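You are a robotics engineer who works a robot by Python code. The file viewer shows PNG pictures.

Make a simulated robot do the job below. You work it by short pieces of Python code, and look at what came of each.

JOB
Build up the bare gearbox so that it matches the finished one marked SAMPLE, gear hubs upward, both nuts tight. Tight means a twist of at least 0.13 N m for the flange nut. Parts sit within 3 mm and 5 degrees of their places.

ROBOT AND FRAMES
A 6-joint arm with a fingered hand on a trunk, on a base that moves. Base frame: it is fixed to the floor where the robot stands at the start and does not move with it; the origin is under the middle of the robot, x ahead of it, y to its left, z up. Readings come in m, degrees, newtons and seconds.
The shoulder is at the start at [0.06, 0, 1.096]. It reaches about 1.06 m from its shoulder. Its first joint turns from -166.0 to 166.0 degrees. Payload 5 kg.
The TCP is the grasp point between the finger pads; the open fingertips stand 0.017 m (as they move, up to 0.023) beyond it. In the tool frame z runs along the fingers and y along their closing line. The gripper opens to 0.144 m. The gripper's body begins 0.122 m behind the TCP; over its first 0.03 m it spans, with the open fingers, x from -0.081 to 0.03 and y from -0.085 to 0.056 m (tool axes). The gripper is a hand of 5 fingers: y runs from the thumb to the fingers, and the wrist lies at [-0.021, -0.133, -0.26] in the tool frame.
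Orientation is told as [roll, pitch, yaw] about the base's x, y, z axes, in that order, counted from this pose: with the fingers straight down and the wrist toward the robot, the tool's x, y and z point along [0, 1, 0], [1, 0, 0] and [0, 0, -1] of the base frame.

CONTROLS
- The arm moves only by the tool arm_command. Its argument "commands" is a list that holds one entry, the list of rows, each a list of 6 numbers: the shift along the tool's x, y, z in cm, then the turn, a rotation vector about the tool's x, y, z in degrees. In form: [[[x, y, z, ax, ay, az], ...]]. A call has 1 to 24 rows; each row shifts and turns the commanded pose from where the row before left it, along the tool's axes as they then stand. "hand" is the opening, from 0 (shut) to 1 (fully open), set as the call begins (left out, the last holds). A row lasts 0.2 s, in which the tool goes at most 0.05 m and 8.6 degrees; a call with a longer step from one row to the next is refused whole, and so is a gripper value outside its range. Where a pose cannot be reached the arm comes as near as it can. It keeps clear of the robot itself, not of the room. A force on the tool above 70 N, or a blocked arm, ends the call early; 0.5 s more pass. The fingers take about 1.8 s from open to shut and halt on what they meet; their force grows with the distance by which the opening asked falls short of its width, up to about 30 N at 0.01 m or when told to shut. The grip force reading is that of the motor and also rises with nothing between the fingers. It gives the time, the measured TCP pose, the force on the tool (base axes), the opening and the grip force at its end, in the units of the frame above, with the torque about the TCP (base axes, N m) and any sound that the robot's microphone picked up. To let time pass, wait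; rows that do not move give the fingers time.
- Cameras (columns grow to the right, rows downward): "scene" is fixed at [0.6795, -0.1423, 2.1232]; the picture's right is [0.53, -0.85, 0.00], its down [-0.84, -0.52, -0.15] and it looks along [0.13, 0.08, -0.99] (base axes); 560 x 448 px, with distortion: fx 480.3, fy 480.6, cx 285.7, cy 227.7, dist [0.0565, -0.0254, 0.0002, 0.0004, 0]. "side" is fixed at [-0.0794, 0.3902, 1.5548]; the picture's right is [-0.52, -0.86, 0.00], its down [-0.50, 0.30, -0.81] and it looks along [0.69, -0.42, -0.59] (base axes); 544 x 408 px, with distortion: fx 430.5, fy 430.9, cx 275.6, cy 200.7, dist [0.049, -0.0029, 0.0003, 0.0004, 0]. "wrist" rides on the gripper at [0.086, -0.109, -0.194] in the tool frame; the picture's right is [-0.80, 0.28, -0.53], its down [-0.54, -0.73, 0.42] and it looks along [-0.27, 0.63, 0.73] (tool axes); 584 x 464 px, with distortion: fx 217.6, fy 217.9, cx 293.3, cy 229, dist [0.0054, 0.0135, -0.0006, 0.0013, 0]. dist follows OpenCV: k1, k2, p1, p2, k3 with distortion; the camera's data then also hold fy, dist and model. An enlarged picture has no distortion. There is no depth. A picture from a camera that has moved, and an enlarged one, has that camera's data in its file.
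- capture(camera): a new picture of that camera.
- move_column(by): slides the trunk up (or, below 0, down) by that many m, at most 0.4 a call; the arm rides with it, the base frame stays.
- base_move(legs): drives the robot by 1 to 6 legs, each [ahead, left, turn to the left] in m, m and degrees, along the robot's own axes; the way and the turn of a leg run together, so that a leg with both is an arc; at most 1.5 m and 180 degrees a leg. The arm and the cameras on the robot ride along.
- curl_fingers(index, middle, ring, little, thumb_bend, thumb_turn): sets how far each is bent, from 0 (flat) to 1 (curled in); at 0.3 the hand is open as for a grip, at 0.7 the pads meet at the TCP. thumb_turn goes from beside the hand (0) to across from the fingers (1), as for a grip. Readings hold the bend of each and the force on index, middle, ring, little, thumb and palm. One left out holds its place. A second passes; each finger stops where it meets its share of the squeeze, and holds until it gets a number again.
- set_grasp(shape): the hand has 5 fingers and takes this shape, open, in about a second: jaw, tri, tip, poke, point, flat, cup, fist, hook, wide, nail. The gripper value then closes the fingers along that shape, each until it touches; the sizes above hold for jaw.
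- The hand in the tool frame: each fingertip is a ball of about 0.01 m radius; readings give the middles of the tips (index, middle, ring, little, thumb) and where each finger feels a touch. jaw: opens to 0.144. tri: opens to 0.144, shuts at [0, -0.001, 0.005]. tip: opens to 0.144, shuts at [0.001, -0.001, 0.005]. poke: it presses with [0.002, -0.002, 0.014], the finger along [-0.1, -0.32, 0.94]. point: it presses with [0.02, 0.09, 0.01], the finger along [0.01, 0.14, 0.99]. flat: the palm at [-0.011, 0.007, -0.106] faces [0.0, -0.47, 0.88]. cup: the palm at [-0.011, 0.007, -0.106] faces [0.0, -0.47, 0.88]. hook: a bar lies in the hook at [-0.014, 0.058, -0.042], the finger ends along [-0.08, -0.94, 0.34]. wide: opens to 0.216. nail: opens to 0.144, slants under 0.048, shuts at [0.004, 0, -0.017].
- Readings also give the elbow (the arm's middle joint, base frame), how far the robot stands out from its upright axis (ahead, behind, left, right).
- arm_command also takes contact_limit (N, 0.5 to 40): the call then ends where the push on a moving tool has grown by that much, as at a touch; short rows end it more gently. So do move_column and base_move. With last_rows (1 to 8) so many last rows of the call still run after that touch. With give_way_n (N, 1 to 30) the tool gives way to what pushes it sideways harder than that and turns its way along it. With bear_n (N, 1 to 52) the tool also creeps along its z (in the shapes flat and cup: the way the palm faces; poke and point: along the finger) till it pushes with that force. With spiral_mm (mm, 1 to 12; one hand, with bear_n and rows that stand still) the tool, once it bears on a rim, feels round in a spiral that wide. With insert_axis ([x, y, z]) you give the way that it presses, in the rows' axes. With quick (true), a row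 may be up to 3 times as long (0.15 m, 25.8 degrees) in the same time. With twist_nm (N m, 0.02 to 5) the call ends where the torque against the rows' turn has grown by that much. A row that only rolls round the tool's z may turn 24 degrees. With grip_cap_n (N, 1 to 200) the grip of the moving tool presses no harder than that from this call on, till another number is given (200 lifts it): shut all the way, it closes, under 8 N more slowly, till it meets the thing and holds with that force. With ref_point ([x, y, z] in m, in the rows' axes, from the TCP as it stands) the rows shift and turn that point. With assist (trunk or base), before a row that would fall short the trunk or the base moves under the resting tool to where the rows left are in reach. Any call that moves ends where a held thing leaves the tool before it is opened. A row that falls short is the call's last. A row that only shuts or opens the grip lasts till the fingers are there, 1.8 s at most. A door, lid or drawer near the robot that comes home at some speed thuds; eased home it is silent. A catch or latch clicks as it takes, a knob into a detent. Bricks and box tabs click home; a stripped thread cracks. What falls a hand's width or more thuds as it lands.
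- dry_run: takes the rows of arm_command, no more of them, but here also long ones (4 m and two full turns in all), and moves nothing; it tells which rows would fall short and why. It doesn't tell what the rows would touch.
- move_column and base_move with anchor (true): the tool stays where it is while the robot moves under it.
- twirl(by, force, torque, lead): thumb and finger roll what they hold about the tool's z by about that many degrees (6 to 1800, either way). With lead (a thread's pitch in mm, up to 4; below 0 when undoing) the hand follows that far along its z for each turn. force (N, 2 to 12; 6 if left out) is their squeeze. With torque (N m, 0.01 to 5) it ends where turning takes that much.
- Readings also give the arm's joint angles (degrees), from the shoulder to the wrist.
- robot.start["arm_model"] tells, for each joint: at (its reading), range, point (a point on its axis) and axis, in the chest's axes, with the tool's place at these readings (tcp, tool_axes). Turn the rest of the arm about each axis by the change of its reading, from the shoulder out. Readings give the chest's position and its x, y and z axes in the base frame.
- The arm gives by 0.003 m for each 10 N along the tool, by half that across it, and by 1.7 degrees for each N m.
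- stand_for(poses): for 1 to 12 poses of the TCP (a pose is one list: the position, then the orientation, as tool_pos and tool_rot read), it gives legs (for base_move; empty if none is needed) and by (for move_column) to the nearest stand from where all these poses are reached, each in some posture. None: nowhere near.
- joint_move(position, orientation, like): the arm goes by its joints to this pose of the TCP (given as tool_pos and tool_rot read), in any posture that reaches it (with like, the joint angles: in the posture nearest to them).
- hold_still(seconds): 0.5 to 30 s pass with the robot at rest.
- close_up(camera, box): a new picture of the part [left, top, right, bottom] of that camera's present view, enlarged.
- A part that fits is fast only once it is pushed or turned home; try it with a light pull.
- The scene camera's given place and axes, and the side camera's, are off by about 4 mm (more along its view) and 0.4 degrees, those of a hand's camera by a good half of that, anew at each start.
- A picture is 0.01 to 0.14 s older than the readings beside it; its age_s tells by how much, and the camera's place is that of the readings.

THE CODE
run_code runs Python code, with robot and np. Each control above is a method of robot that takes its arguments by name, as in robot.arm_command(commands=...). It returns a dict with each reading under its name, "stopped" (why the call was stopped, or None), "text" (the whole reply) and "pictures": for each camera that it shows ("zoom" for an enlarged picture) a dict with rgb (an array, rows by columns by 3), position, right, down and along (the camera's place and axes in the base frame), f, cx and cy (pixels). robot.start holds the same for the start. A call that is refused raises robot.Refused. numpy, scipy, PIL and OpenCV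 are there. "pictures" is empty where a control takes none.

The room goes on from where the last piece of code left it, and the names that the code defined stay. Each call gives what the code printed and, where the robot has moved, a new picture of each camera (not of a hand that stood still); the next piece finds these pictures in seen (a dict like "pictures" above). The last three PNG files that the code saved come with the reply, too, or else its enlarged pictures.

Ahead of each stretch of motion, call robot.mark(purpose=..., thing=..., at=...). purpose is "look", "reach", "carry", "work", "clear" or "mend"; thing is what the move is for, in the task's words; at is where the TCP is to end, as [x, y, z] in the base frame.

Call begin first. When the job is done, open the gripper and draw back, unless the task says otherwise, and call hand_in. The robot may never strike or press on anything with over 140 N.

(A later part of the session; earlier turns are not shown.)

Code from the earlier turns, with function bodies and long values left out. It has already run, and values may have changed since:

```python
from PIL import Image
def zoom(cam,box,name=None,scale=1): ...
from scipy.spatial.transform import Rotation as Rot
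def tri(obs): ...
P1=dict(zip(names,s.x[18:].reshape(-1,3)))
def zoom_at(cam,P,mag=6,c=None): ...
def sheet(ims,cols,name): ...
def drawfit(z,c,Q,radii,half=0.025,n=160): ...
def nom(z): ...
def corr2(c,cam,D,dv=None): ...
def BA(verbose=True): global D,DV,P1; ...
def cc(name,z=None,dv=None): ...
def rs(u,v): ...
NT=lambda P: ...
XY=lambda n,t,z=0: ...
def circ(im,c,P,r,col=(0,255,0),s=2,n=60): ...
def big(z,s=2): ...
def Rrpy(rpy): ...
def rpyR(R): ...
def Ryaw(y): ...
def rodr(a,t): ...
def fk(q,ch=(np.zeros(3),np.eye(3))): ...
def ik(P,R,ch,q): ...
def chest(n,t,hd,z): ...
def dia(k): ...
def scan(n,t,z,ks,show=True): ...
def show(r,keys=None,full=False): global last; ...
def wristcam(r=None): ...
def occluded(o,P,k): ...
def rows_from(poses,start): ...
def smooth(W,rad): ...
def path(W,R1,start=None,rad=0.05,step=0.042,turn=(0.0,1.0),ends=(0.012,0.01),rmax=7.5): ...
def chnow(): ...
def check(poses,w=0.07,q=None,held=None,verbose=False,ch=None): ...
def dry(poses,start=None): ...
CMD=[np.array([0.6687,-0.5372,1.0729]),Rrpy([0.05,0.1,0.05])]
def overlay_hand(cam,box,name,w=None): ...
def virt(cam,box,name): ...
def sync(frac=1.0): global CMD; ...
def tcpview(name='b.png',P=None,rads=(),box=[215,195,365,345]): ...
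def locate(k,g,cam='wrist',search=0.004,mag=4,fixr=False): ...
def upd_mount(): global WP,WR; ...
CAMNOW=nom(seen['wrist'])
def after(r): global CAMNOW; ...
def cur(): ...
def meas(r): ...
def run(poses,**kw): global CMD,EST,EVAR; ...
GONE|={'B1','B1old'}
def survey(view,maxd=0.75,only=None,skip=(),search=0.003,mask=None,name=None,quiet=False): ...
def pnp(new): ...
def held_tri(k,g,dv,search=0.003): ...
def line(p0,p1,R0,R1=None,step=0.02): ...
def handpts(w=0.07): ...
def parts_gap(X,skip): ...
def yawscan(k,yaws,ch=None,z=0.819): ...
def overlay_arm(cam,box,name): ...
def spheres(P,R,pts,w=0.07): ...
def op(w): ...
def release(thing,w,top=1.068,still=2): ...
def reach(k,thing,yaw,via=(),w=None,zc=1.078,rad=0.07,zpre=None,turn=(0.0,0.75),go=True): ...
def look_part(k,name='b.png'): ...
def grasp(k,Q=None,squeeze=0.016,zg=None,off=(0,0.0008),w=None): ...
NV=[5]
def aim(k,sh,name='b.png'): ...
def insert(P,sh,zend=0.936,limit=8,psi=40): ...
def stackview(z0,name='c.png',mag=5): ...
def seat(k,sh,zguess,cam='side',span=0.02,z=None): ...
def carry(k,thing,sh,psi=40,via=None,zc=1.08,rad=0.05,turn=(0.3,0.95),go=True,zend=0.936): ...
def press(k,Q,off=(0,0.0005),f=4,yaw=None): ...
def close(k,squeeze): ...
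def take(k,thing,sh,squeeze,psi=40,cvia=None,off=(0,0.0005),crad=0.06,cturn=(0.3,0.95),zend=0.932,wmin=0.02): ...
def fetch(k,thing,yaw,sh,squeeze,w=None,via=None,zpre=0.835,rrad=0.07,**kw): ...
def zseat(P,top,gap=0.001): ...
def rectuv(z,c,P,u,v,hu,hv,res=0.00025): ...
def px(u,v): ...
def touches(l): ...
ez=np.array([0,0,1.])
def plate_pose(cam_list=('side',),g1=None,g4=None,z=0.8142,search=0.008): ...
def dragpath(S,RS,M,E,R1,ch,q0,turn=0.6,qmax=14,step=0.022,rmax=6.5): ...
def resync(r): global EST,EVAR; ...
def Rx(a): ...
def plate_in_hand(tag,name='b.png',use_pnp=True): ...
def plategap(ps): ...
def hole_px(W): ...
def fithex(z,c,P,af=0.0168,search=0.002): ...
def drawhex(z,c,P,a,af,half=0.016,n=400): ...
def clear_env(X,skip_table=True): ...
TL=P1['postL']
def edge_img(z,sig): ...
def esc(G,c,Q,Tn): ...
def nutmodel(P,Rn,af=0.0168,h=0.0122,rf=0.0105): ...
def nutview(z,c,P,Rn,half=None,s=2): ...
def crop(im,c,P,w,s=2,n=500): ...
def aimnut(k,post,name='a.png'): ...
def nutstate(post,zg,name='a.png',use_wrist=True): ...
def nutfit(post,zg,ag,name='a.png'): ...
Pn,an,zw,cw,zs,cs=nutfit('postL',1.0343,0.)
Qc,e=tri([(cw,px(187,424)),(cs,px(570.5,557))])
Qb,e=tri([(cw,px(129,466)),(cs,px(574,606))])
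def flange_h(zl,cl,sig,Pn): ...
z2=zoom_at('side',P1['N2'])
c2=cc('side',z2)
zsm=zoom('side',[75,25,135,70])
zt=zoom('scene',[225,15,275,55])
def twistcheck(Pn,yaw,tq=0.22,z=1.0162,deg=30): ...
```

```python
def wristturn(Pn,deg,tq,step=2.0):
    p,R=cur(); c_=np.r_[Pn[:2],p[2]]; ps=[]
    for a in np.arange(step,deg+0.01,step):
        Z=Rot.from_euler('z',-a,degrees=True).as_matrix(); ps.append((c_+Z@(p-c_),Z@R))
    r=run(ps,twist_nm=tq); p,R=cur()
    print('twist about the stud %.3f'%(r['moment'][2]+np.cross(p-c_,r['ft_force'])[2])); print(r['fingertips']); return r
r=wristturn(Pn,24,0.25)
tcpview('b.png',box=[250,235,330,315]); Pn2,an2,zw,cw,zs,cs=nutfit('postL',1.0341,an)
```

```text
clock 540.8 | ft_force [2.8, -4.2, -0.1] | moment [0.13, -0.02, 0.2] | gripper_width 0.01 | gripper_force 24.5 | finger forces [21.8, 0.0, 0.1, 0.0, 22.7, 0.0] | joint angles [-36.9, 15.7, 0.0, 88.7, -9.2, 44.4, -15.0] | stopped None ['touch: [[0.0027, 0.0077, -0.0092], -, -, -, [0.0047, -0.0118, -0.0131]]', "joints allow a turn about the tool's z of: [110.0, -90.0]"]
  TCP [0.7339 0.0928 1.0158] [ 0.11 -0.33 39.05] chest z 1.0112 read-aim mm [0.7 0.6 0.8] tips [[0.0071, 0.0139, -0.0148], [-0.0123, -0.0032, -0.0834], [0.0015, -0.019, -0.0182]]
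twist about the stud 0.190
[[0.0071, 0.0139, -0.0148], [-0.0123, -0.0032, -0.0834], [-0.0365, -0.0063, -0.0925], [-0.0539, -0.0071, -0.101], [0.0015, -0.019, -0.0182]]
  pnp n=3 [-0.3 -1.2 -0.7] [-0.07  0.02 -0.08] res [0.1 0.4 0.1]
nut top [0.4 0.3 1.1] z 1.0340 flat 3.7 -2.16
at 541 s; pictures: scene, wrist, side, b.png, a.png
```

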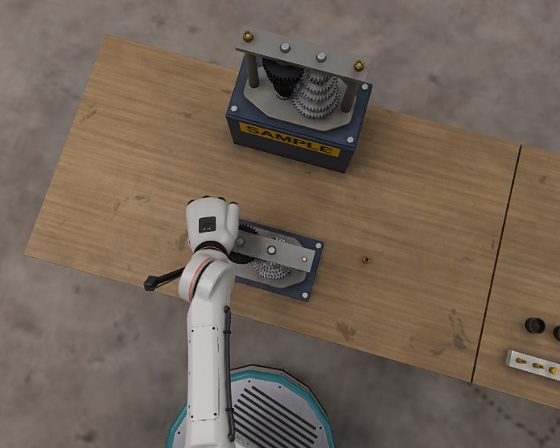

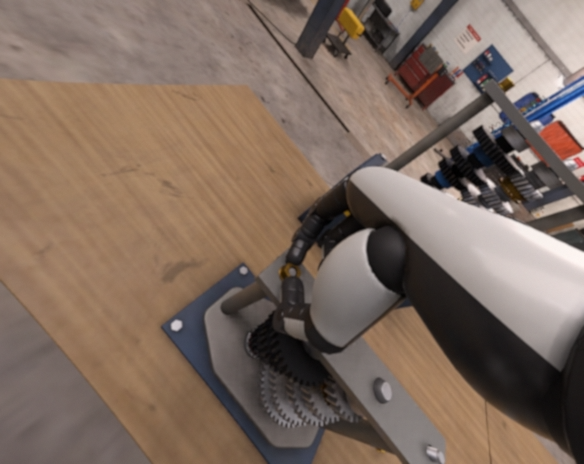

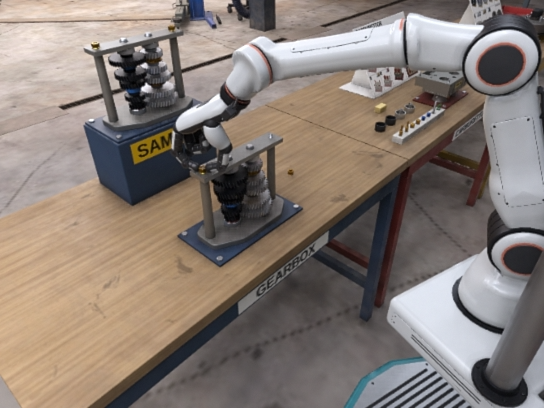

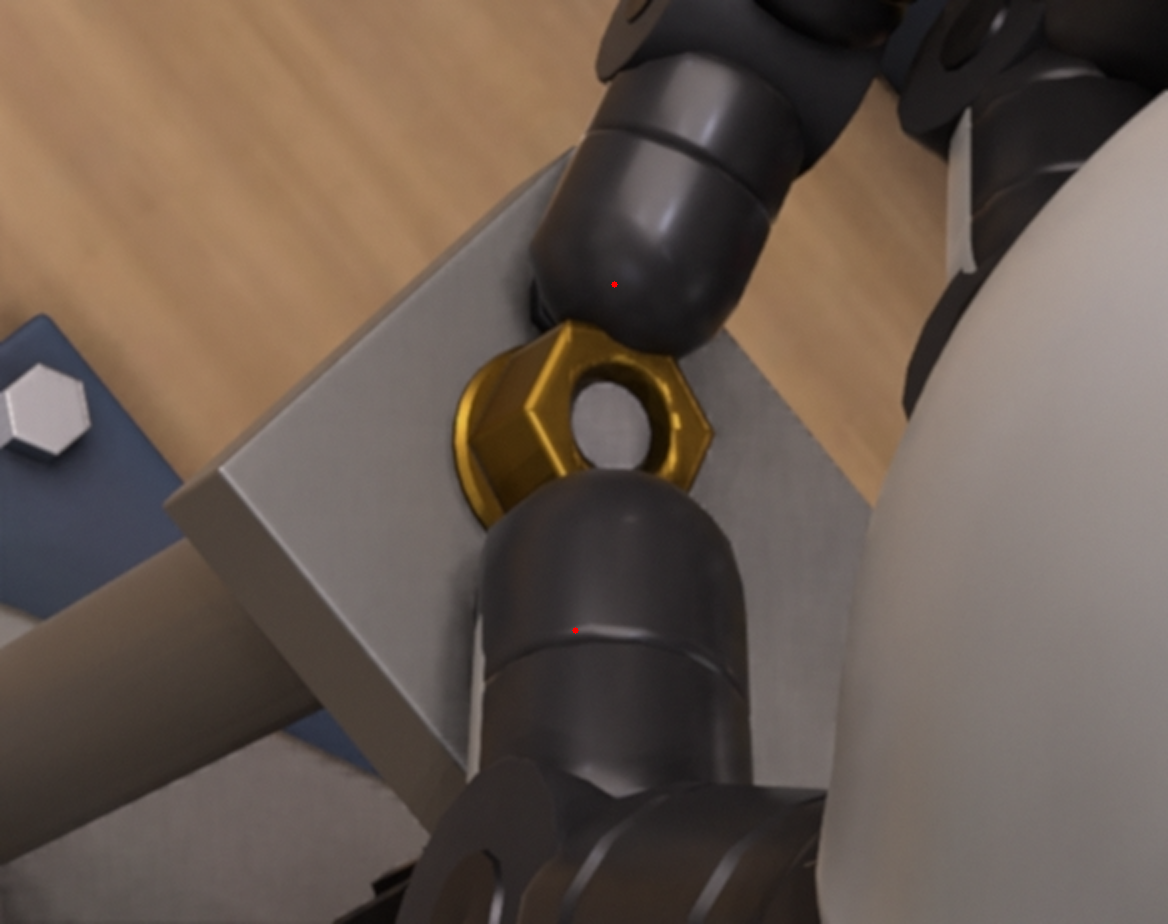

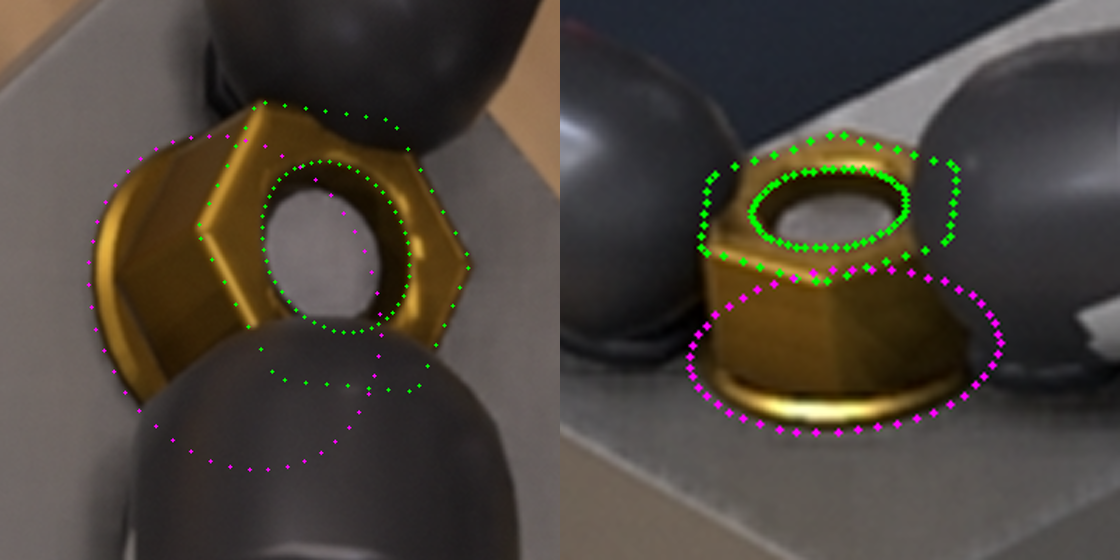

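```python
p,R=cur(); B=P1['N2']; R2=Ryaw(38); G=B-R2@[0.0034,-0.0001,0]
robot.mark(purpose='clear',thing='flange nut',at=[float(p[0]),float(p[1]),1.05])
r=run([(p,R)]*2+[(p+dz*ez,R) for dz in(0.004,0.014,0.028)],hand=op(0.031))
p,R=cur()
ps=path([XY(0.735,0.15,1.068),XY(0.77,0.44,1.065),np.r_[G[:2],0.95],np.r_[G[:2],0.818]],R2,rad=0.08,ends=(0.02,0.006))
check(ps,w=0.04,verbose=True); dr=robot.dry_run(commands=[rows_from(ps,CMD)])['text']; print(dr)
if dr.startswith('every') and r['gripper_width']>0.025:
    robot.mark(purpose='reach',thing='flange nut',at=[float(G[0]),float(G[1]),0.795])
    r=run(ps); print(r['fingertips']); Q=look_part('N2','b.png')
```

```text
clock 543.9 | ft_force [0.2, -0.2, 0.4] | moment [-0.02, -0.01, 0.01] | gripper_width 0.0319 | gripper_force 0.0 | finger forces [0.0, 0.1, 0.1, 0.0, 0.0, 0.0] | joint angles [-37.2, 15.2, 0.0, 85.6, -11.4, 48.9, -14.9] | stopped None ["joints allow a turn about the tool's z of: [100.0, -90.0]"]
  TCP [0.7337 0.0932 1.0432] [ 0.13 -0.29 38.93] chest z 1.0112 read-aim mm [-0.5  1.2 -1.5] tips [[0.0022, 0.0265, -0.0166], [-0.0121, -0.0047, -0.0673], [0.0028, -0.0269, -0.0175]]
[0.733 0.143 1.057] [ 0. -0. 39.] [-35.  14.   0.  85.  -9.  51. -19.] [  0.  85.  51.   5.  13. 223.]
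[0.739 0.181 1.065] [ 0. -0. 39.] [-30.  13.   0.  85.  -6.  52. -25.] [  0.  85.  52.   6.  13. 221.]
[0.744 0.222 1.067] [ 0. -0. 39.] [-26.  13.   0.  86.  -3.  53. -32.] [  0.  86.  53.   6.  27. 217.]
[0.749 0.262 1.067] [ 0. -0. 39.] [-22.  13.   0.  86.  -0.  54. -38.] [  0.  86.  54.   6.  15. 213.]
[0.753 0.303 1.066] [ 0. -0. 39.] [-17.  13.   0.  85.   3.  56. -44.] [  0.  85.  56.   6.  22. 208.]
[0.758 0.343 1.066] [ 0. -0. 39.] [-13.  14.   0.  84.   5.  58. -50.] [  0.  84.  58.   6.  14. 203.]
[0.763 0.384 1.064] [ 0. -0. 39.] [ -9.  16.   0.  82.   7.  60. -55.] [  0.  82.  60.   5.  32. 198.]
[0.77  0.423 1.054] [ 0. -0. 38.] [ -5.  18.   0.  81.   9.  61. -60.] [  0.  81.  61.   5.  46. 188.]
[0.777 0.457 1.033] [ 0. -0. 38.] [ -2.  21.   0.  80.  11.  60. -65.] [  0.  80.  60.   4.  71. 179.]
[0.784 0.483 1.002] [ 0. -0. 38.] [  1.  24.   0.  80.  14.  58. -68.] [  0.  80.  58.   4.  97. 172.]
[0.791 0.501 0.966] [ 0. -0. 38.] [  2.  27.   0.  80.  17.  55. -71.] [  0.  80.  55.   3. 118. 172.]
[0.795 0.513 0.927] [ 0. -0. 38.] [  3.  30.   0.  82.  21.  52. -74.] [  0.  82.  52.   4. 122. 174.]
[0.796 0.518 0.887] [ 0. -0. 38.] [  3.  32.   0.  83.  25.  48. -77.] [  0.  83.  48.   4. 114. 176.]
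[0.797 0.518 0.852] [ 0. -0. 38.] [  3.  34.   0.  85.  29.  44. -80.] [  0.  85.  44.   4. 102. 176.]
[0.797 0.518 0.83 ] [ 0. -0. 38.] [  3.  36.   0.  86.  31.  42. -82.] [  0.  86.  42.   3.  98. 176.]
[0.797 0.518 0.818] [ 0.  0. 38.] [  3.  37.   0.  86.  33.  41. -83.] [  0.  86.  41.   1.  98. 176.]
rows 16 ikerr 0.0 elbow 80..86 wrist>=41 dq<=6 gap gearbox 13 (row 0) sample 172
every row is in reach
fingertips at the last pose, as now bent (base frame): [[0.929, -0.252, 0.835], [0.914, -0.283, 0.886], [0.925, -0.305, 0.898], [0.934, -0.318, 0.907], [0.887, -0.285, 0.836]]
clock 548.0 | ft_force [-0.3, 0.1, 0.6] | moment [0.01, 0.01, 0.02] | gripper_width 0.0319 | gripper_force 0.1 | finger forces [0.1, 0.0, 0.0, 0.0, 0.0, 0.1] | joint angles [3.1, 36.7, 0.0, 86.3, 31.9, 41.2, -82.1] | stopped None ["joints allow a turn about the tool's z of: [20.0, -70.0]"]
  TCP [ 0.911  -0.2705  0.8196] [ 0.08  0.44 37.89] chest z 1.0108 read-aim mm [-0.2 -0.7  1.7] tips [[0.0022, 0.0265, -0.0166], [-0.0121, -0.0047, -0.0673], [0.0028, -0.0269, -0.0175]]
[[0.0022, 0.0265, -0.0166], [-0.0121, -0.0047, -0.0673], [-0.0359, -0.0101, -0.0792], [-0.0523, -0.0115, -0.0879], [0.0028, -0.0269, -0.0175]]
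  part N2 seen at [ 0.9097 -0.2677  0.8142] off map [ 0.8 -0.5] radii [0.0053] score 3.3 | in tool (cam) [2.5 1.1 5.6] (est) [3.8 0.5 5.4]
at 548 s; pictures: scene, wrist, side, b.png
```

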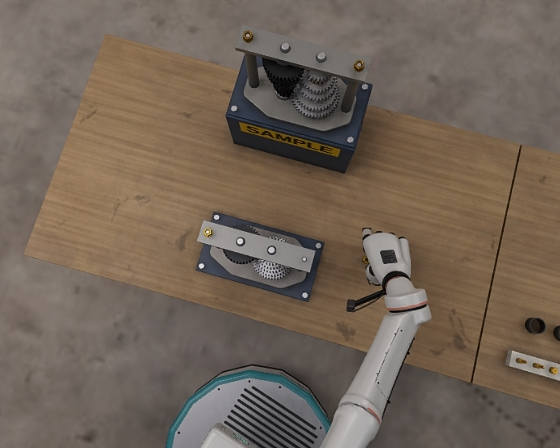

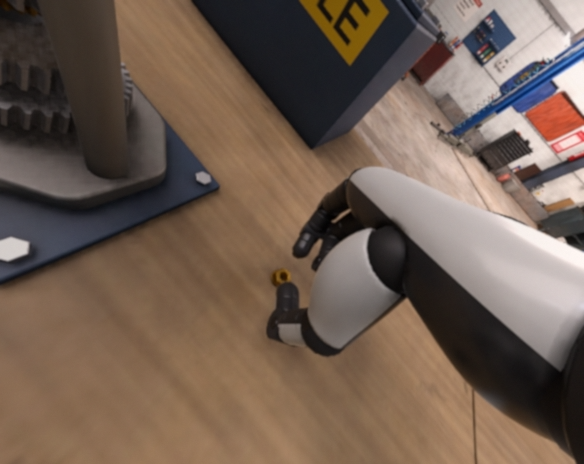

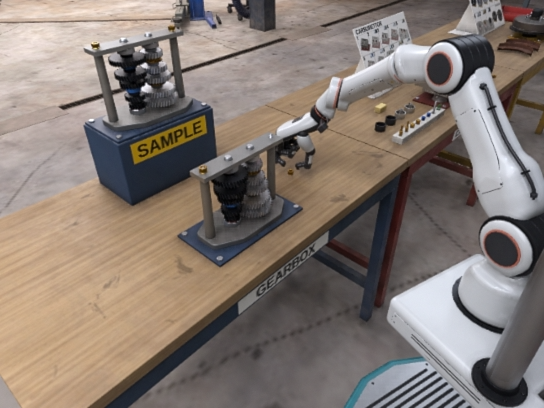

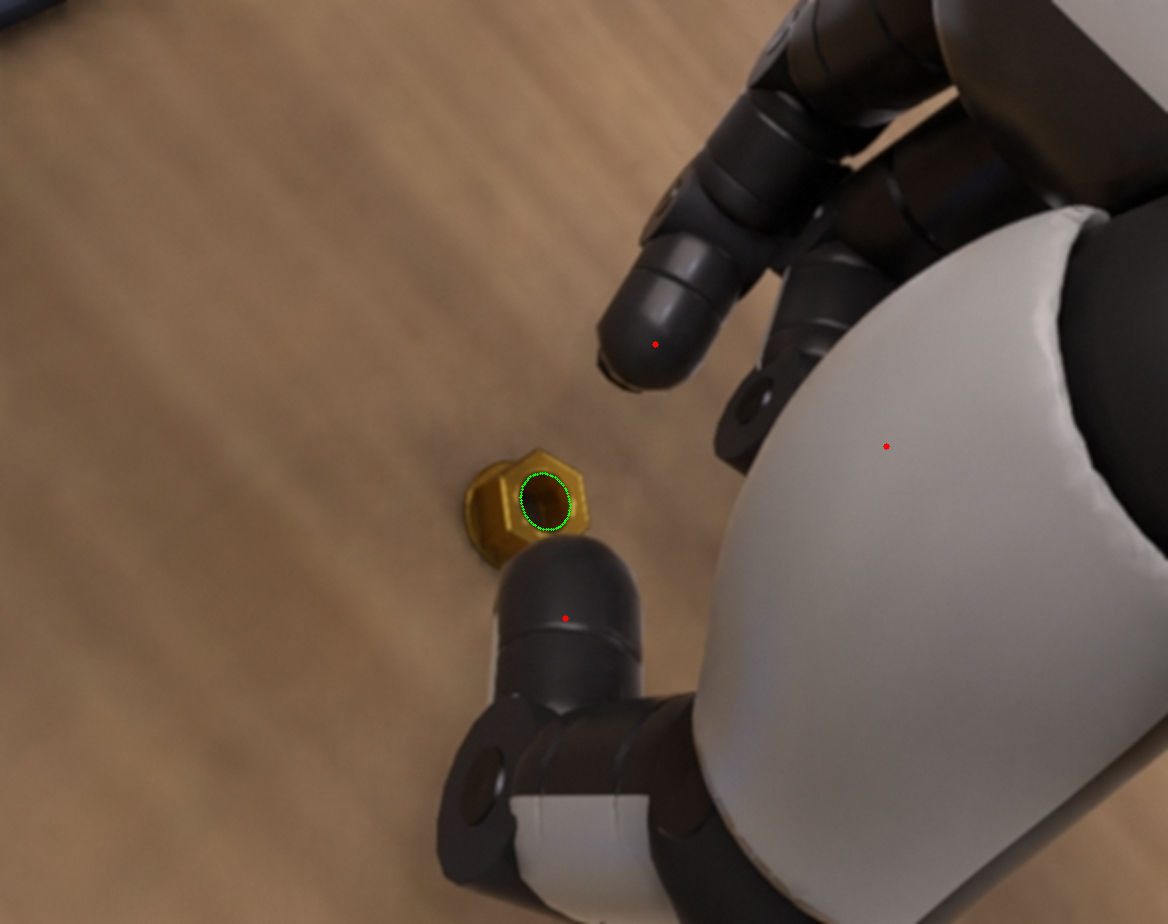

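```python
p,R=cur(); G=p+R@[-0.0002,0.0008,0]; R=Ryaw(38); d=p[2]-0.8005
r=run([(np.r_[G[:2],p[2]-d*u],R) for u in(0.4,0.8,1,1,1,1,1,1)],bear_n=3); print(r['fingertips'])
ok=not r['stopped'] and cur()[0][2]<0.7975
if ok:
    p,R=cur(); r=run([(p,R)]*2,hand=0,grip_cap_n=5,bear_n=3); print(r['fingertips'])
    ok=0.010<r['gripper_width']<0.017
if ok:
    p,R=cur(); TR=P1['postR']; GONE.add('N2')
    robot.mark(purpose='carry',thing='flange nut',at=[float(TR[0]),float(TR[1]),1.021])
    r=run([(p+dz*ez,R) for dz in(0.004,0.012,0.020)]); print(r['fingertips'])
WN=tcpview('b.png',box=[250,235,330,315]); Image.fromarray(big(zoom_at('side',B+[0,0,0.02]))).save('c.png')
```

```text
clock 550.0 | ft_force [1.2, 0.4, 3.6] | moment [0.02, -0.04, -0.02] | gripper_width 0.0318 | gripper_force 0.1 | finger forces [3.7, 0.0, 0.0, 0.1, 0.0, 0.1] | joint angles [3.2, 38.6, 0.0, 87.1, 36.5, 38.6, -85.8] | stopped None ['mean force: [0.49, -0.68, 1.76]', 'touch: [[0.008, 0.0194, -0.006], -, -, -, -]', "joints allow a turn about the tool's z of: [20.0, -70.0]"]
  TCP [ 0.9111 -0.2684  0.793 ] [ 0.09 -0.23 37.83] chest z 1.0108 read-aim mm [-0.7  1.7 -7.5] tips [[0.0022, 0.0265, -0.0166], [-0.0121, -0.0047, -0.0673], [0.0028, -0.0269, -0.0175]]
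[[0.0022, 0.0265, -0.0166], [-0.0121, -0.0047, -0.0673], [-0.0359, -0.0101, -0.0792], [-0.0523, -0.0115, -0.0879], [0.0028, -0.0269, -0.0175]]
clock 551.9 | ft_force [0.0, -0.2, 2.7] | moment [0.03, 0.03, -0.03] | gripper_width 0.0124 | gripper_force 5.0 | finger forces [6.7, 0.1, 0.0, 0.1, 4.3, 0.1] | joint angles [3.1, 38.7, 0.0, 87.0, 36.1, 38.7, -85.5] | stopped None ['mean force: [0.84, 0.27, 2.79]', 'touch: [[0.0043, 0.0082, -0.0097], -, -, -, [0.0018, -0.0105, -0.0144]]', "joints allow a turn about the tool's z of: [20.0, -70.0]"]
  TCP [ 0.9114 -0.2683  0.7932] [ 0.08 -0.13 37.91] chest z 1.0108 read-aim mm [0.3 0.1 0.2] tips [[0.0055, 0.0153, -0.0163], [-0.012, -0.0066, -0.0785], [0.0031, -0.0202, -0.0185]]
[[0.0055, 0.0153, -0.0163], [-0.012, -0.0066, -0.0785], [-0.0355, -0.0089, -0.0879], [-0.0522, -0.0086, -0.0966], [0.0031, -0.0202, -0.0185]]
clock 553.0 | ft_force [0.2, 0.4, -1.1] | moment [0.0, -0.03, 0.04] | gripper_width 0.0116 | gripper_force 4.9 | finger forces [4.1, 0.1, 0.1, 0.1, 4.1, 0.0] | joint angles [3.1, 37.0, 0.0, 86.8, 33.7, 40.2, -83.6] | stopped None ['touch: [[0.0023, 0.0068, -0.0144], -, -, -, [0.0021, -0.0111, -0.0136]]', "joints allow a turn about the tool's z of: [20.0, -70.0]"]
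  TCP [ 0.911  -0.2686  0.8131] [ 0.06 -0.1  37.92] chest z 1.0108 read-aim mm [-0.6 -0.6 -0.2] tips [[0.0055, 0.0153, -0.0163], [-0.0122, -0.0027, -0.0809], [0.0034, -0.0202, -0.0173]]
[[0.0055, 0.0153, -0.0163], [-0.0122, -0.0027, -0.0809], [-0.0348, -0.0067, -0.0908], [-0.0521, -0.0095, -0.0996], [0.0034, -0.0202, -0.0173]]
at 553 s; pictures: scene, wrist, side, b.png, c.png
```

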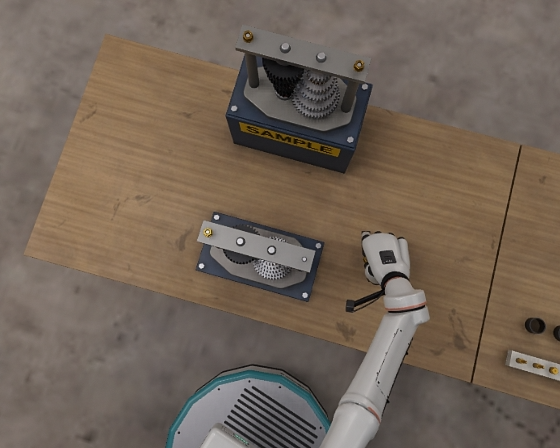

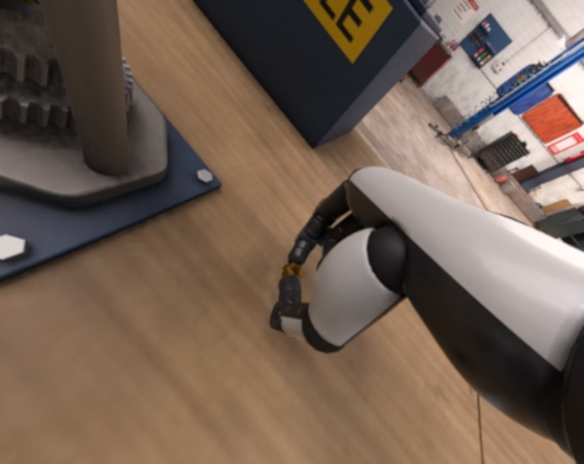

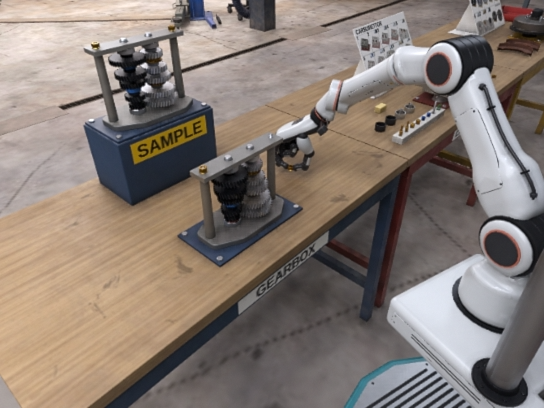

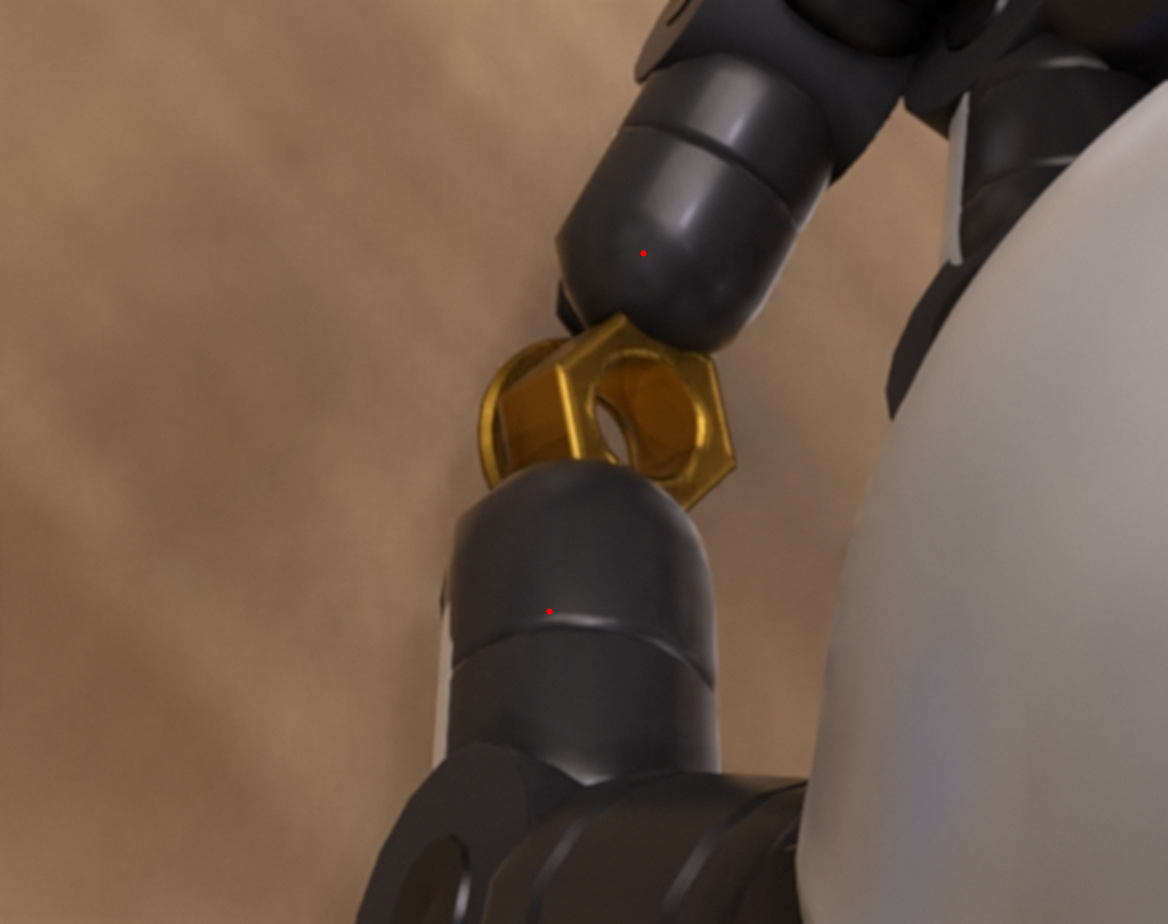

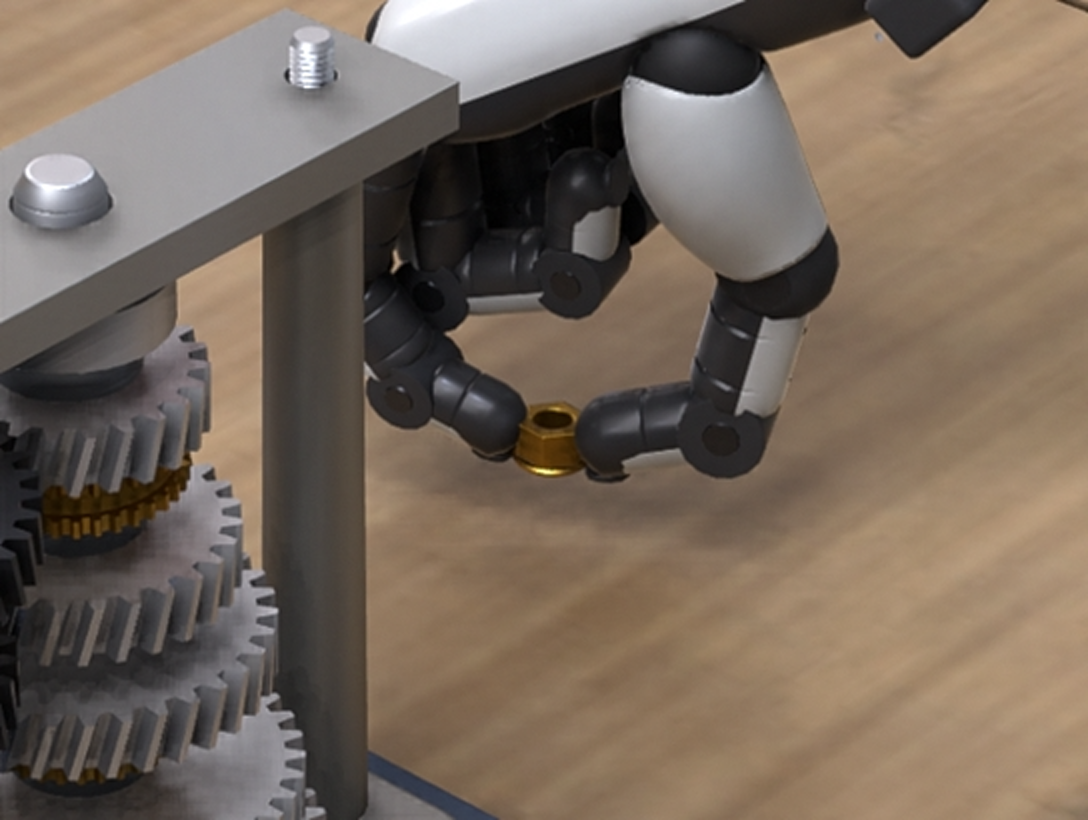

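```python
RN=Ryaw(46); NIN=np.array([0.0032,-0.0018,-0.019]); A=np.r_[TR[:2],1.0510]-RN@NIN
p,R=cur()
ps=path([np.r_[p[:2],0.90],XY(0.775,0.47,1.055),np.r_[A[:2],1.055],A],RN,rad=0.06,ends=(0.015,0.005),turn=(0.3,0.9),rmax=6)
check(ps[:-3],w=0.04); dr=robot.dry_run(commands=[rows_from(ps,CMD)])['text']; print(dr)
if dr.startswith('every'):
    r=run(ps); print(r['fingertips'])
    Pn,Rn,bot=aimnut('N2','postR')
```

```text
rows 8 ikerr 0.0 elbow 78..86 wrist>=42 dq<=5 gap gearbox 22 (row 7) sample 173
every row is in reach
fingertips at the last pose, as now bent (base frame): [[0.804, -0.114, 1.047], [0.804, -0.139, 1.112], [0.817, -0.158, 1.122], [0.828, -0.171, 1.13], [0.781, -0.141, 1.048]]
clock 555.6 | ft_force [0.4, -0.2, -0.4] | moment [-0.03, -0.01, 0.03] | gripper_width 0.0115 | gripper_force 5.2 | finger forces [4.1, 0.1, 0.0, 0.0, 4.0, 0.1] | joint angles [-11.0, 11.3, 0.0, 92.3, 12.4, 55.8, -63.3] | stopped None ['touch: [[0.0033, 0.0067, -0.0138], -, -, -, [0.0021, -0.0096, -0.0133]]', "joints allow a turn about the tool's z of: [150.0, -80.0]"]
  TCP [ 0.798  -0.1283  1.0306] [-0.57  0.01 46.03] chest z 1.0108 read-aim mm [-1.2 -1.2 -1.6] tips [[0.0055, 0.0153, -0.0163], [-0.0122, -0.0027, -0.0809], [0.0034, -0.0202, -0.0173]]
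[[0.0055, 0.0153, -0.0163], [-0.0122, -0.0027, -0.0809], [-0.0348, -0.0067, -0.0908], [-0.0521, -0.0095, -0.0996], [0.0034, -0.0202, -0.0173]]
['postL', 'shL', 'shR', 'bo2', 'bo4']
  pnp n=5 [-0.6  1.   0.6] [ 0.01  0.01 -0.03] res [1.8 1.3 0.4 0.7 0.5]
bore top vs stud [-0.4  0.2 17. ] gap 0.18 in tool [  3.4  -0.5 -19.4]
model fit [ 0.1  0.1 -0.  -0.9 -0.2 -1.1] -3.57 top [-0.3  0.3 17. ] bottom [-0.3  0.1  4.8] axis in tool deg [0.2 0.5]
at 556 s; pictures: scene, wrist, side, a.png
```

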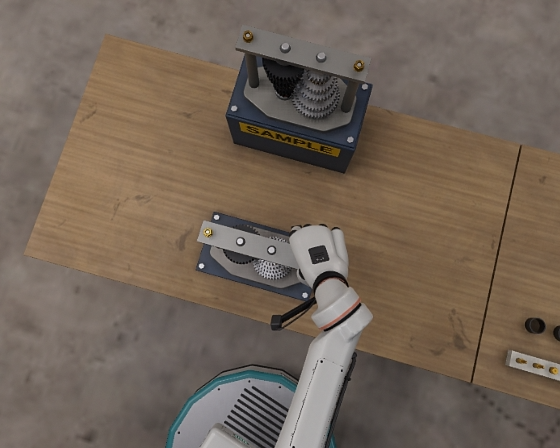

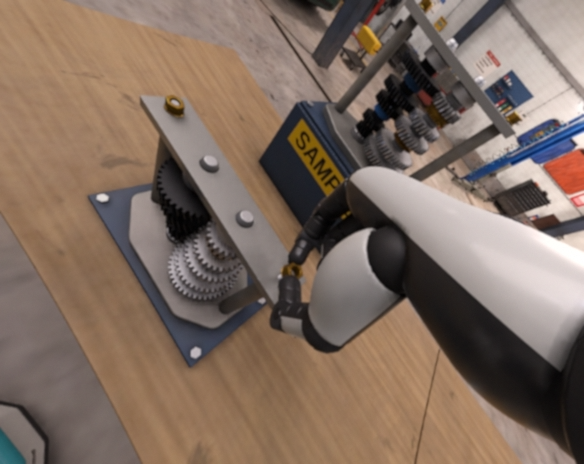

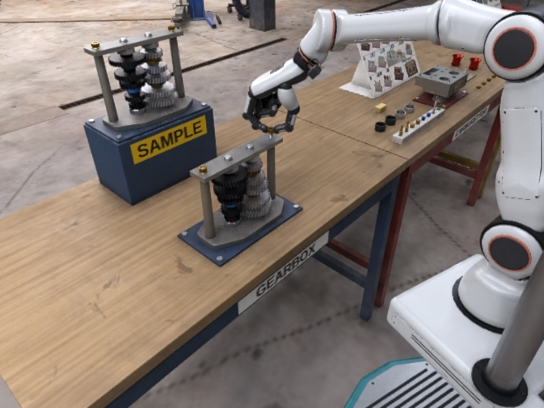

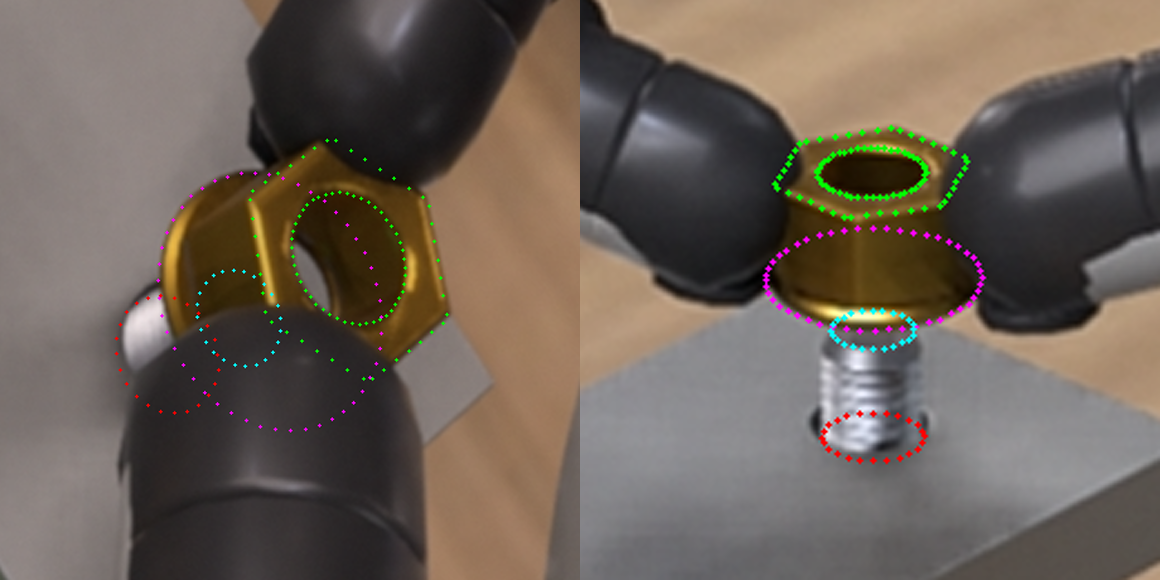

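```python
p,R=cur(); Rt=Ryaw(46); c_=0.5*(Pn+bot); off=R.T@(c_-p)
A=np.r_[TR[:2]+[0.0001,0.0002],c_[2]]-Rt@off; print(A-p)
r=run([(A-[0,0,dz],Rt) for dz in(0.002,0.004,0.0055,0.006,0.006,0.006,0.006,0.006)],bear_n=2.5); print(r['fingertips'])
print('sank',(p[2]-cur()[0][2])*1000)
Pn,Rn,bot=aimnut('N2','postR')
```

```text
[ 0.0003  0.0001 -0.    ]
clock 557.4 | ft_force [0.0, -0.7, 2.3] | moment [0.05, 0.02, -0.01] | gripper_width 0.0116 | gripper_force 5.4 | finger forces [4.9, 0.0, 0.0, 0.0, 5.3, 0.0] | joint angles [-10.6, 11.9, 0.0, 92.9, 14.1, 55.0, -64.3] | stopped None ['mean force: [-0.29, -0.28, 2.56]', 'touch: [[0.0036, 0.0079, -0.0123], -, -, -, [0.0014, -0.0111, -0.0127]]', "joints allow a turn about the tool's z of: [150.0, -80.0]"]
  TCP [ 0.7988 -0.1278  1.0207] [ 0.29 -0.14 45.98] chest z 1.0104 read-aim mm [ 0.5  0.4 -3.9] tips [[0.0055, 0.0153, -0.0163], [-0.0122, -0.0027, -0.0809], [0.0033, -0.0184, -0.0169]]
[[0.0055, 0.0153, -0.0163], [-0.0122, -0.0027, -0.0809], [-0.0348, -0.0067, -0.0908], [-0.0521, -0.0095, -0.0996], [0.0033, -0.0184, -0.0169]]
sank 9.892712625096944
['postL', 'shL', 'shR', 'bo2', 'bo4']
  pnp n=5 [-0.4  0.2 -0.1] [-0.06 -0.02  0.07] res [2.2 1.3 0.5 0.4 0.2]
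bore top vs stud [0.1 0.3 7.6] gap 0.24 in tool [  3.6  -1.  -19.9]
model fit [ 0.1 -0.   0.  -0.5 -0.2  5.2] -3.4 top [0.2 0.3 7.6] bottom [ 0.2  0.2 -4.6] axis in tool deg [0.8 0.4]
at 557 s; pictures: scene, wrist, side, a.png
```

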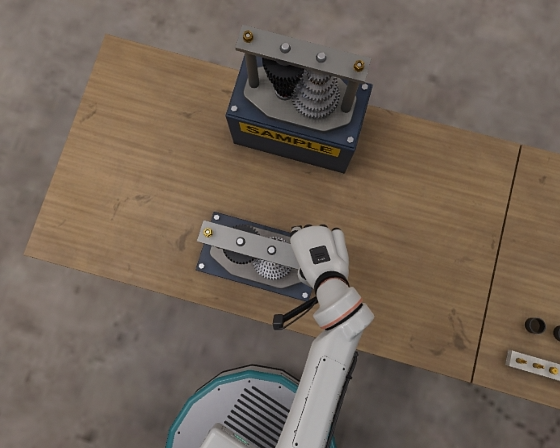

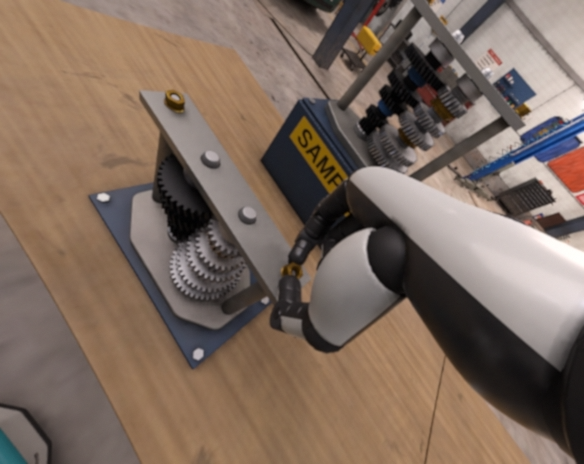

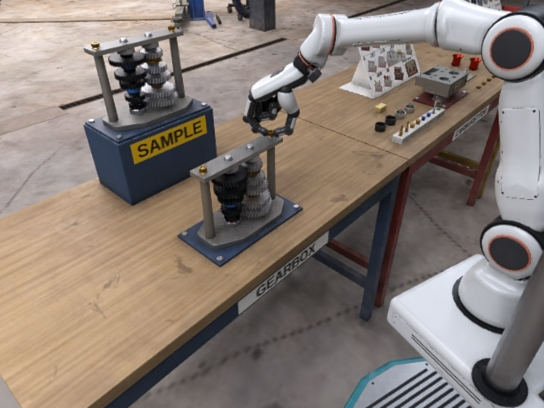

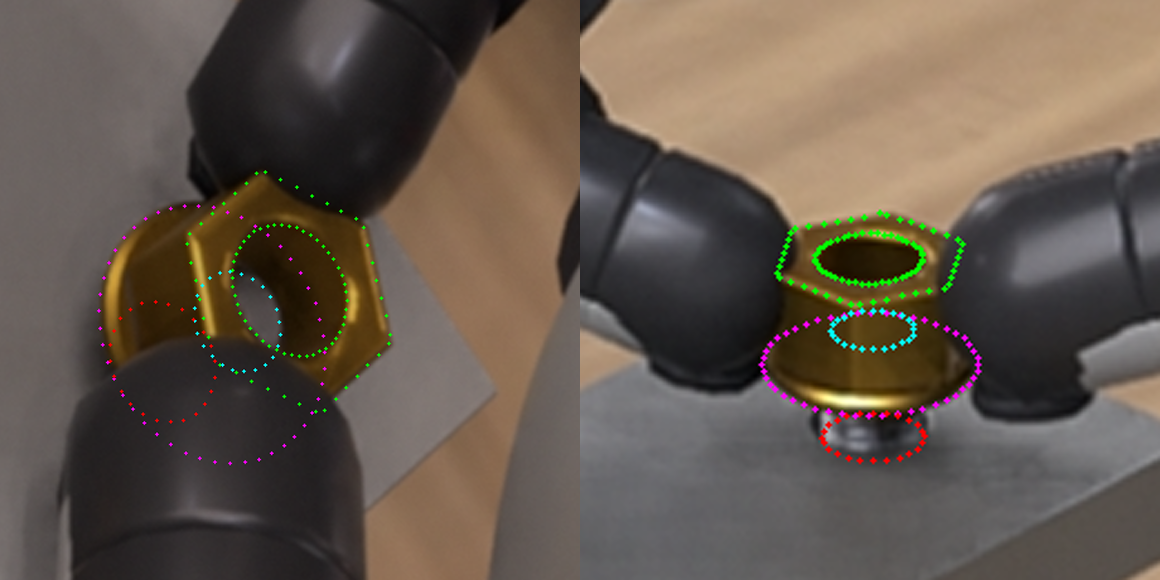

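```python
p,R=cur(); robot.mark(purpose='work',thing='flange nut',at=[float(p[0]),float(p[1]),1.015])
r=robot.twirl(by=1080,force=5,torque=0.2,lead=1.5); resync(r); print(r['fingertips'])
zn,an=nutstate('postR',1.036)
```

```text
clock 607.0 | ft_force [0.3, -0.3, -0.2] | moment [-0.01, -0.02, -0.04] | gripper_width 0.0188 | gripper_force 0.0 | finger forces [0.0, 0.0, 0.0, 0.1, 0.1, 0.1] | joint angles [-10.6, 12.1, 0.0, 93.5, 14.6, 54.3, -64.5] | stopped None ['fingers rolled: 1078.0', 'strokes: 25']
  TCP [ 0.7974 -0.1268  1.0153] [ 0.29 -0.01 46.01] base [0.1489, -0.3404, 0.2] chest [0.1523, -0.3355, 1.0104]
[[0.0096, 0.0192, -0.0158], [-0.0116, -0.004, -0.0698], [-0.0351, -0.0087, -0.0811], [-0.0519, -0.0101, -0.0895], [-0.0017, -0.0215, -0.0179]]
nut top z 1.0344 (gap under flange 0.9 mm) flat 45 score 4.9
at 607 s; pictures: scene, wrist, side, a.png
```

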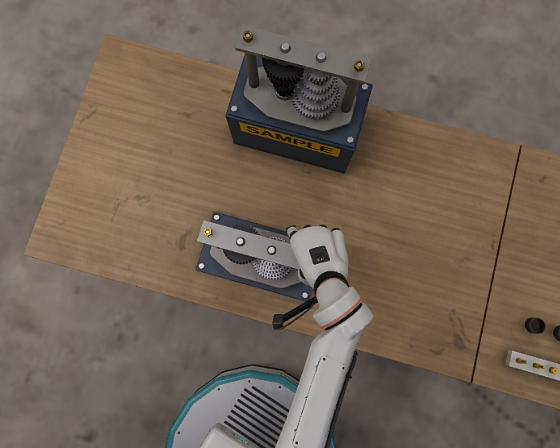

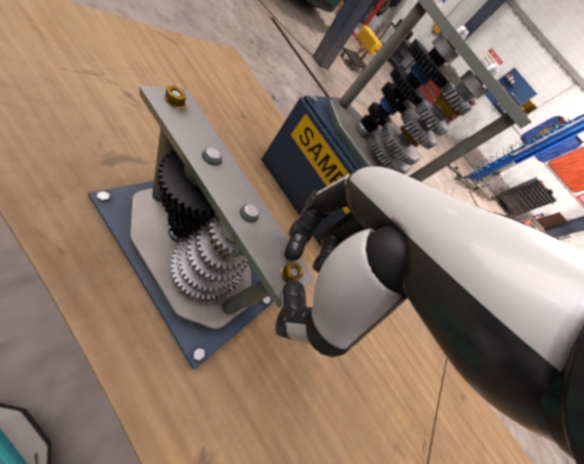

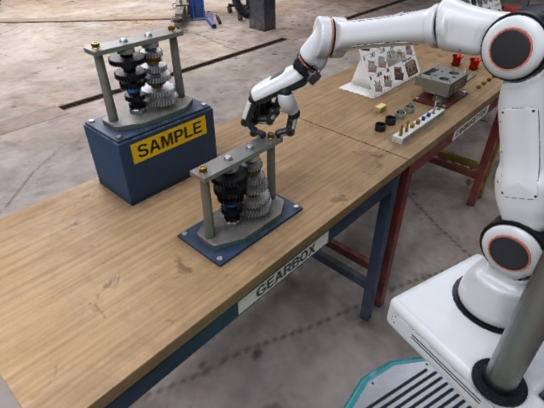

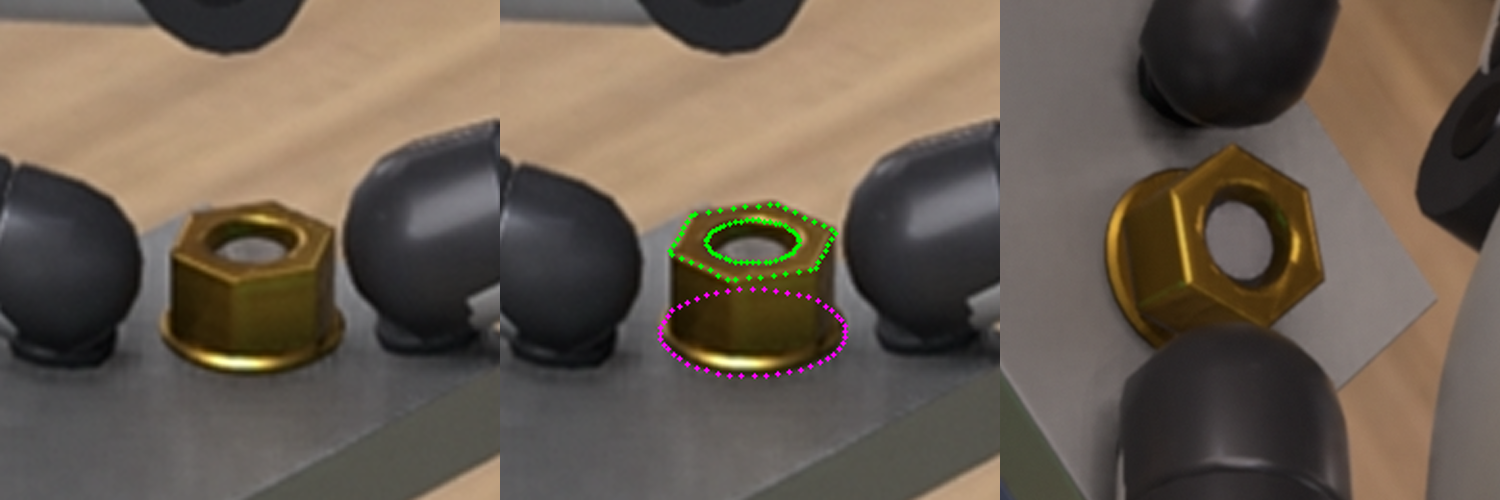

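```python
Pn,an,zw,cw,zs,cs=nutfit('postR',1.0344,45.)
p,R=cur(); print('nut in tool',(R.T@(Pn-p)*1000).round(1))
robot.mark(purpose='work',thing='flange nut',at=[float(x) for x in p])
r=run([(p,R)]*2,hand=0,grip_cap_n=24); print(r['fingertips'])
m0=r['moment'][2]
if r['gripper_force']>15:
    p,R=cur(); c_=np.r_[Pn[:2],p[2]]; ps=[]
    for a in np.arange(3,72.1,3):
        Z=Rot.from_euler('z',-a,degrees=True).as_matrix(); ps.append((c_+Z@(p-c_),Z@R))
    check(ps,w=0.02); dr=robot.dry_run(commands=[rows_from(ps,CMD)])['text']; print(dr)
    if dr.startswith('every'):
        r=wristturn(Pn,72,0.21-min(m0,0),step=3.0)
        tcpview('b.png',box=[250,235,330,315]); zn,an2=nutstate('postR',1.034,name='c.png',use_wrist=False); Pn2,an2,zw,cw,zs,cs=nutfit('postR',1.0341,an2)
```

```text
pnp n=3 [ 1.  -1.  -0.2] [-0.02 -0.05 -0.01] res [0.3 0.1 0.2]
nut top [0.4 0.3 1.4] z 1.0343 flat 46.7 -2.35
nut in tool [  1.7  -0.5 -19.1]
clock 608.5 | ft_force [-0.3, 0.9, -0.1] | moment [0.03, -0.01, 0.01] | gripper_width 0.0112 | gripper_force 23.0 | finger forces [18.5, 0.0, 0.1, 0.1, 19.6, 0.0] | joint angles [-10.6, 12.0, 0.0, 93.5, 14.6, 54.3, -64.5] | stopped None ['mean force: [-0.55, -0.48, 0.21]', 'touch: [[0.0014, 0.0083, -0.0092], -, -, -, [0.0001, -0.0109, -0.0094]]', "joints allow a turn about the tool's z of: [150.0, -80.0]"]
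  TCP [ 0.7974 -0.1269  1.0154] [ 0.29 -0.05 46.  ] chest z 1.0104 read-aim mm [-0.1 -0.3  0.3] tips [[0.0041, 0.0152, -0.0166], [-0.0117, -0.0043, -0.079], [0.0033, -0.0188, -0.0182]]
[[0.0041, 0.0152, -0.0166], [-0.0117, -0.0043, -0.079], [-0.035, -0.0092, -0.0884], [-0.0509, -0.0087, -0.0968], [0.0033, -0.0188, -0.0182]]
rows 24 ikerr 0.0 elbow 94..100 wrist>=42 dq<=6 gap gearbox -12 (row 0) sample 221
every row is in reach
fingertips at the last pose, as now bent (base frame): [[0.81, -0.132, 1.031], [0.786, -0.138, 1.098], [0.772, -0.158, 1.107], [0.765, -0.173, 1.115], [0.779, -0.118, 1.033]]
clock 615.4 | ft_force [-1.1, -2.1, 0.9] | moment [-0.01, -0.07, 0.19] | gripper_width 0.0117 | gripper_force 24.0 | finger forces [20.2, 0.0, 0.0, 0.1, 21.6, 0.1] | joint angles [-26.5, 9.2, 0.0, 97.2, -48.8, 57.4, 45.4] | stopped stopped in row 22: the torque grew by the amount asked; the commanded pose is now the measured one ['touch: [[0.0, 0.0084, -0.0094], -, -, -, [0.0044, -0.0102, -0.0153]]', "joints allow a turn about the tool's z of: [90.0, -150.0]", 'stopped in row 22: the torque grew by the amount asked; the commanded pose is now the measured one']
  TCP [ 0.796  -0.1293  1.0164] [  0.59  -0.74 -17.1 ] chest z 1.0104 read-aim mm [ 0.5 -1.7  0.9] tips [[0.0036, 0.015, -0.0146], [-0.0124, -0.0031, -0.0831], [0.0031, -0.0179, -0.0184]]
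twist about the stud 0.186
[[0.0036, 0.015, -0.0146], [-0.0124, -0.0031, -0.0831], [-0.0355, -0.0064, -0.093], [-0.0518, -0.0069, -0.1001], [0.0031, -0.0179, -0.0184]]
nut top z 1.0366 (gap under flange 3.1 mm) flat 24 score 3.6
  pnp n=2 [-0.5 -0.  -0.4] [-0.05 -0.04  0.04] res [0.3 0.4]
nut top [-0.6  0.8  2.6] z 1.0356 flat 60.7 -1.86
at 615 s; pictures: scene, wrist, side, b.png, c.png, a.png
```

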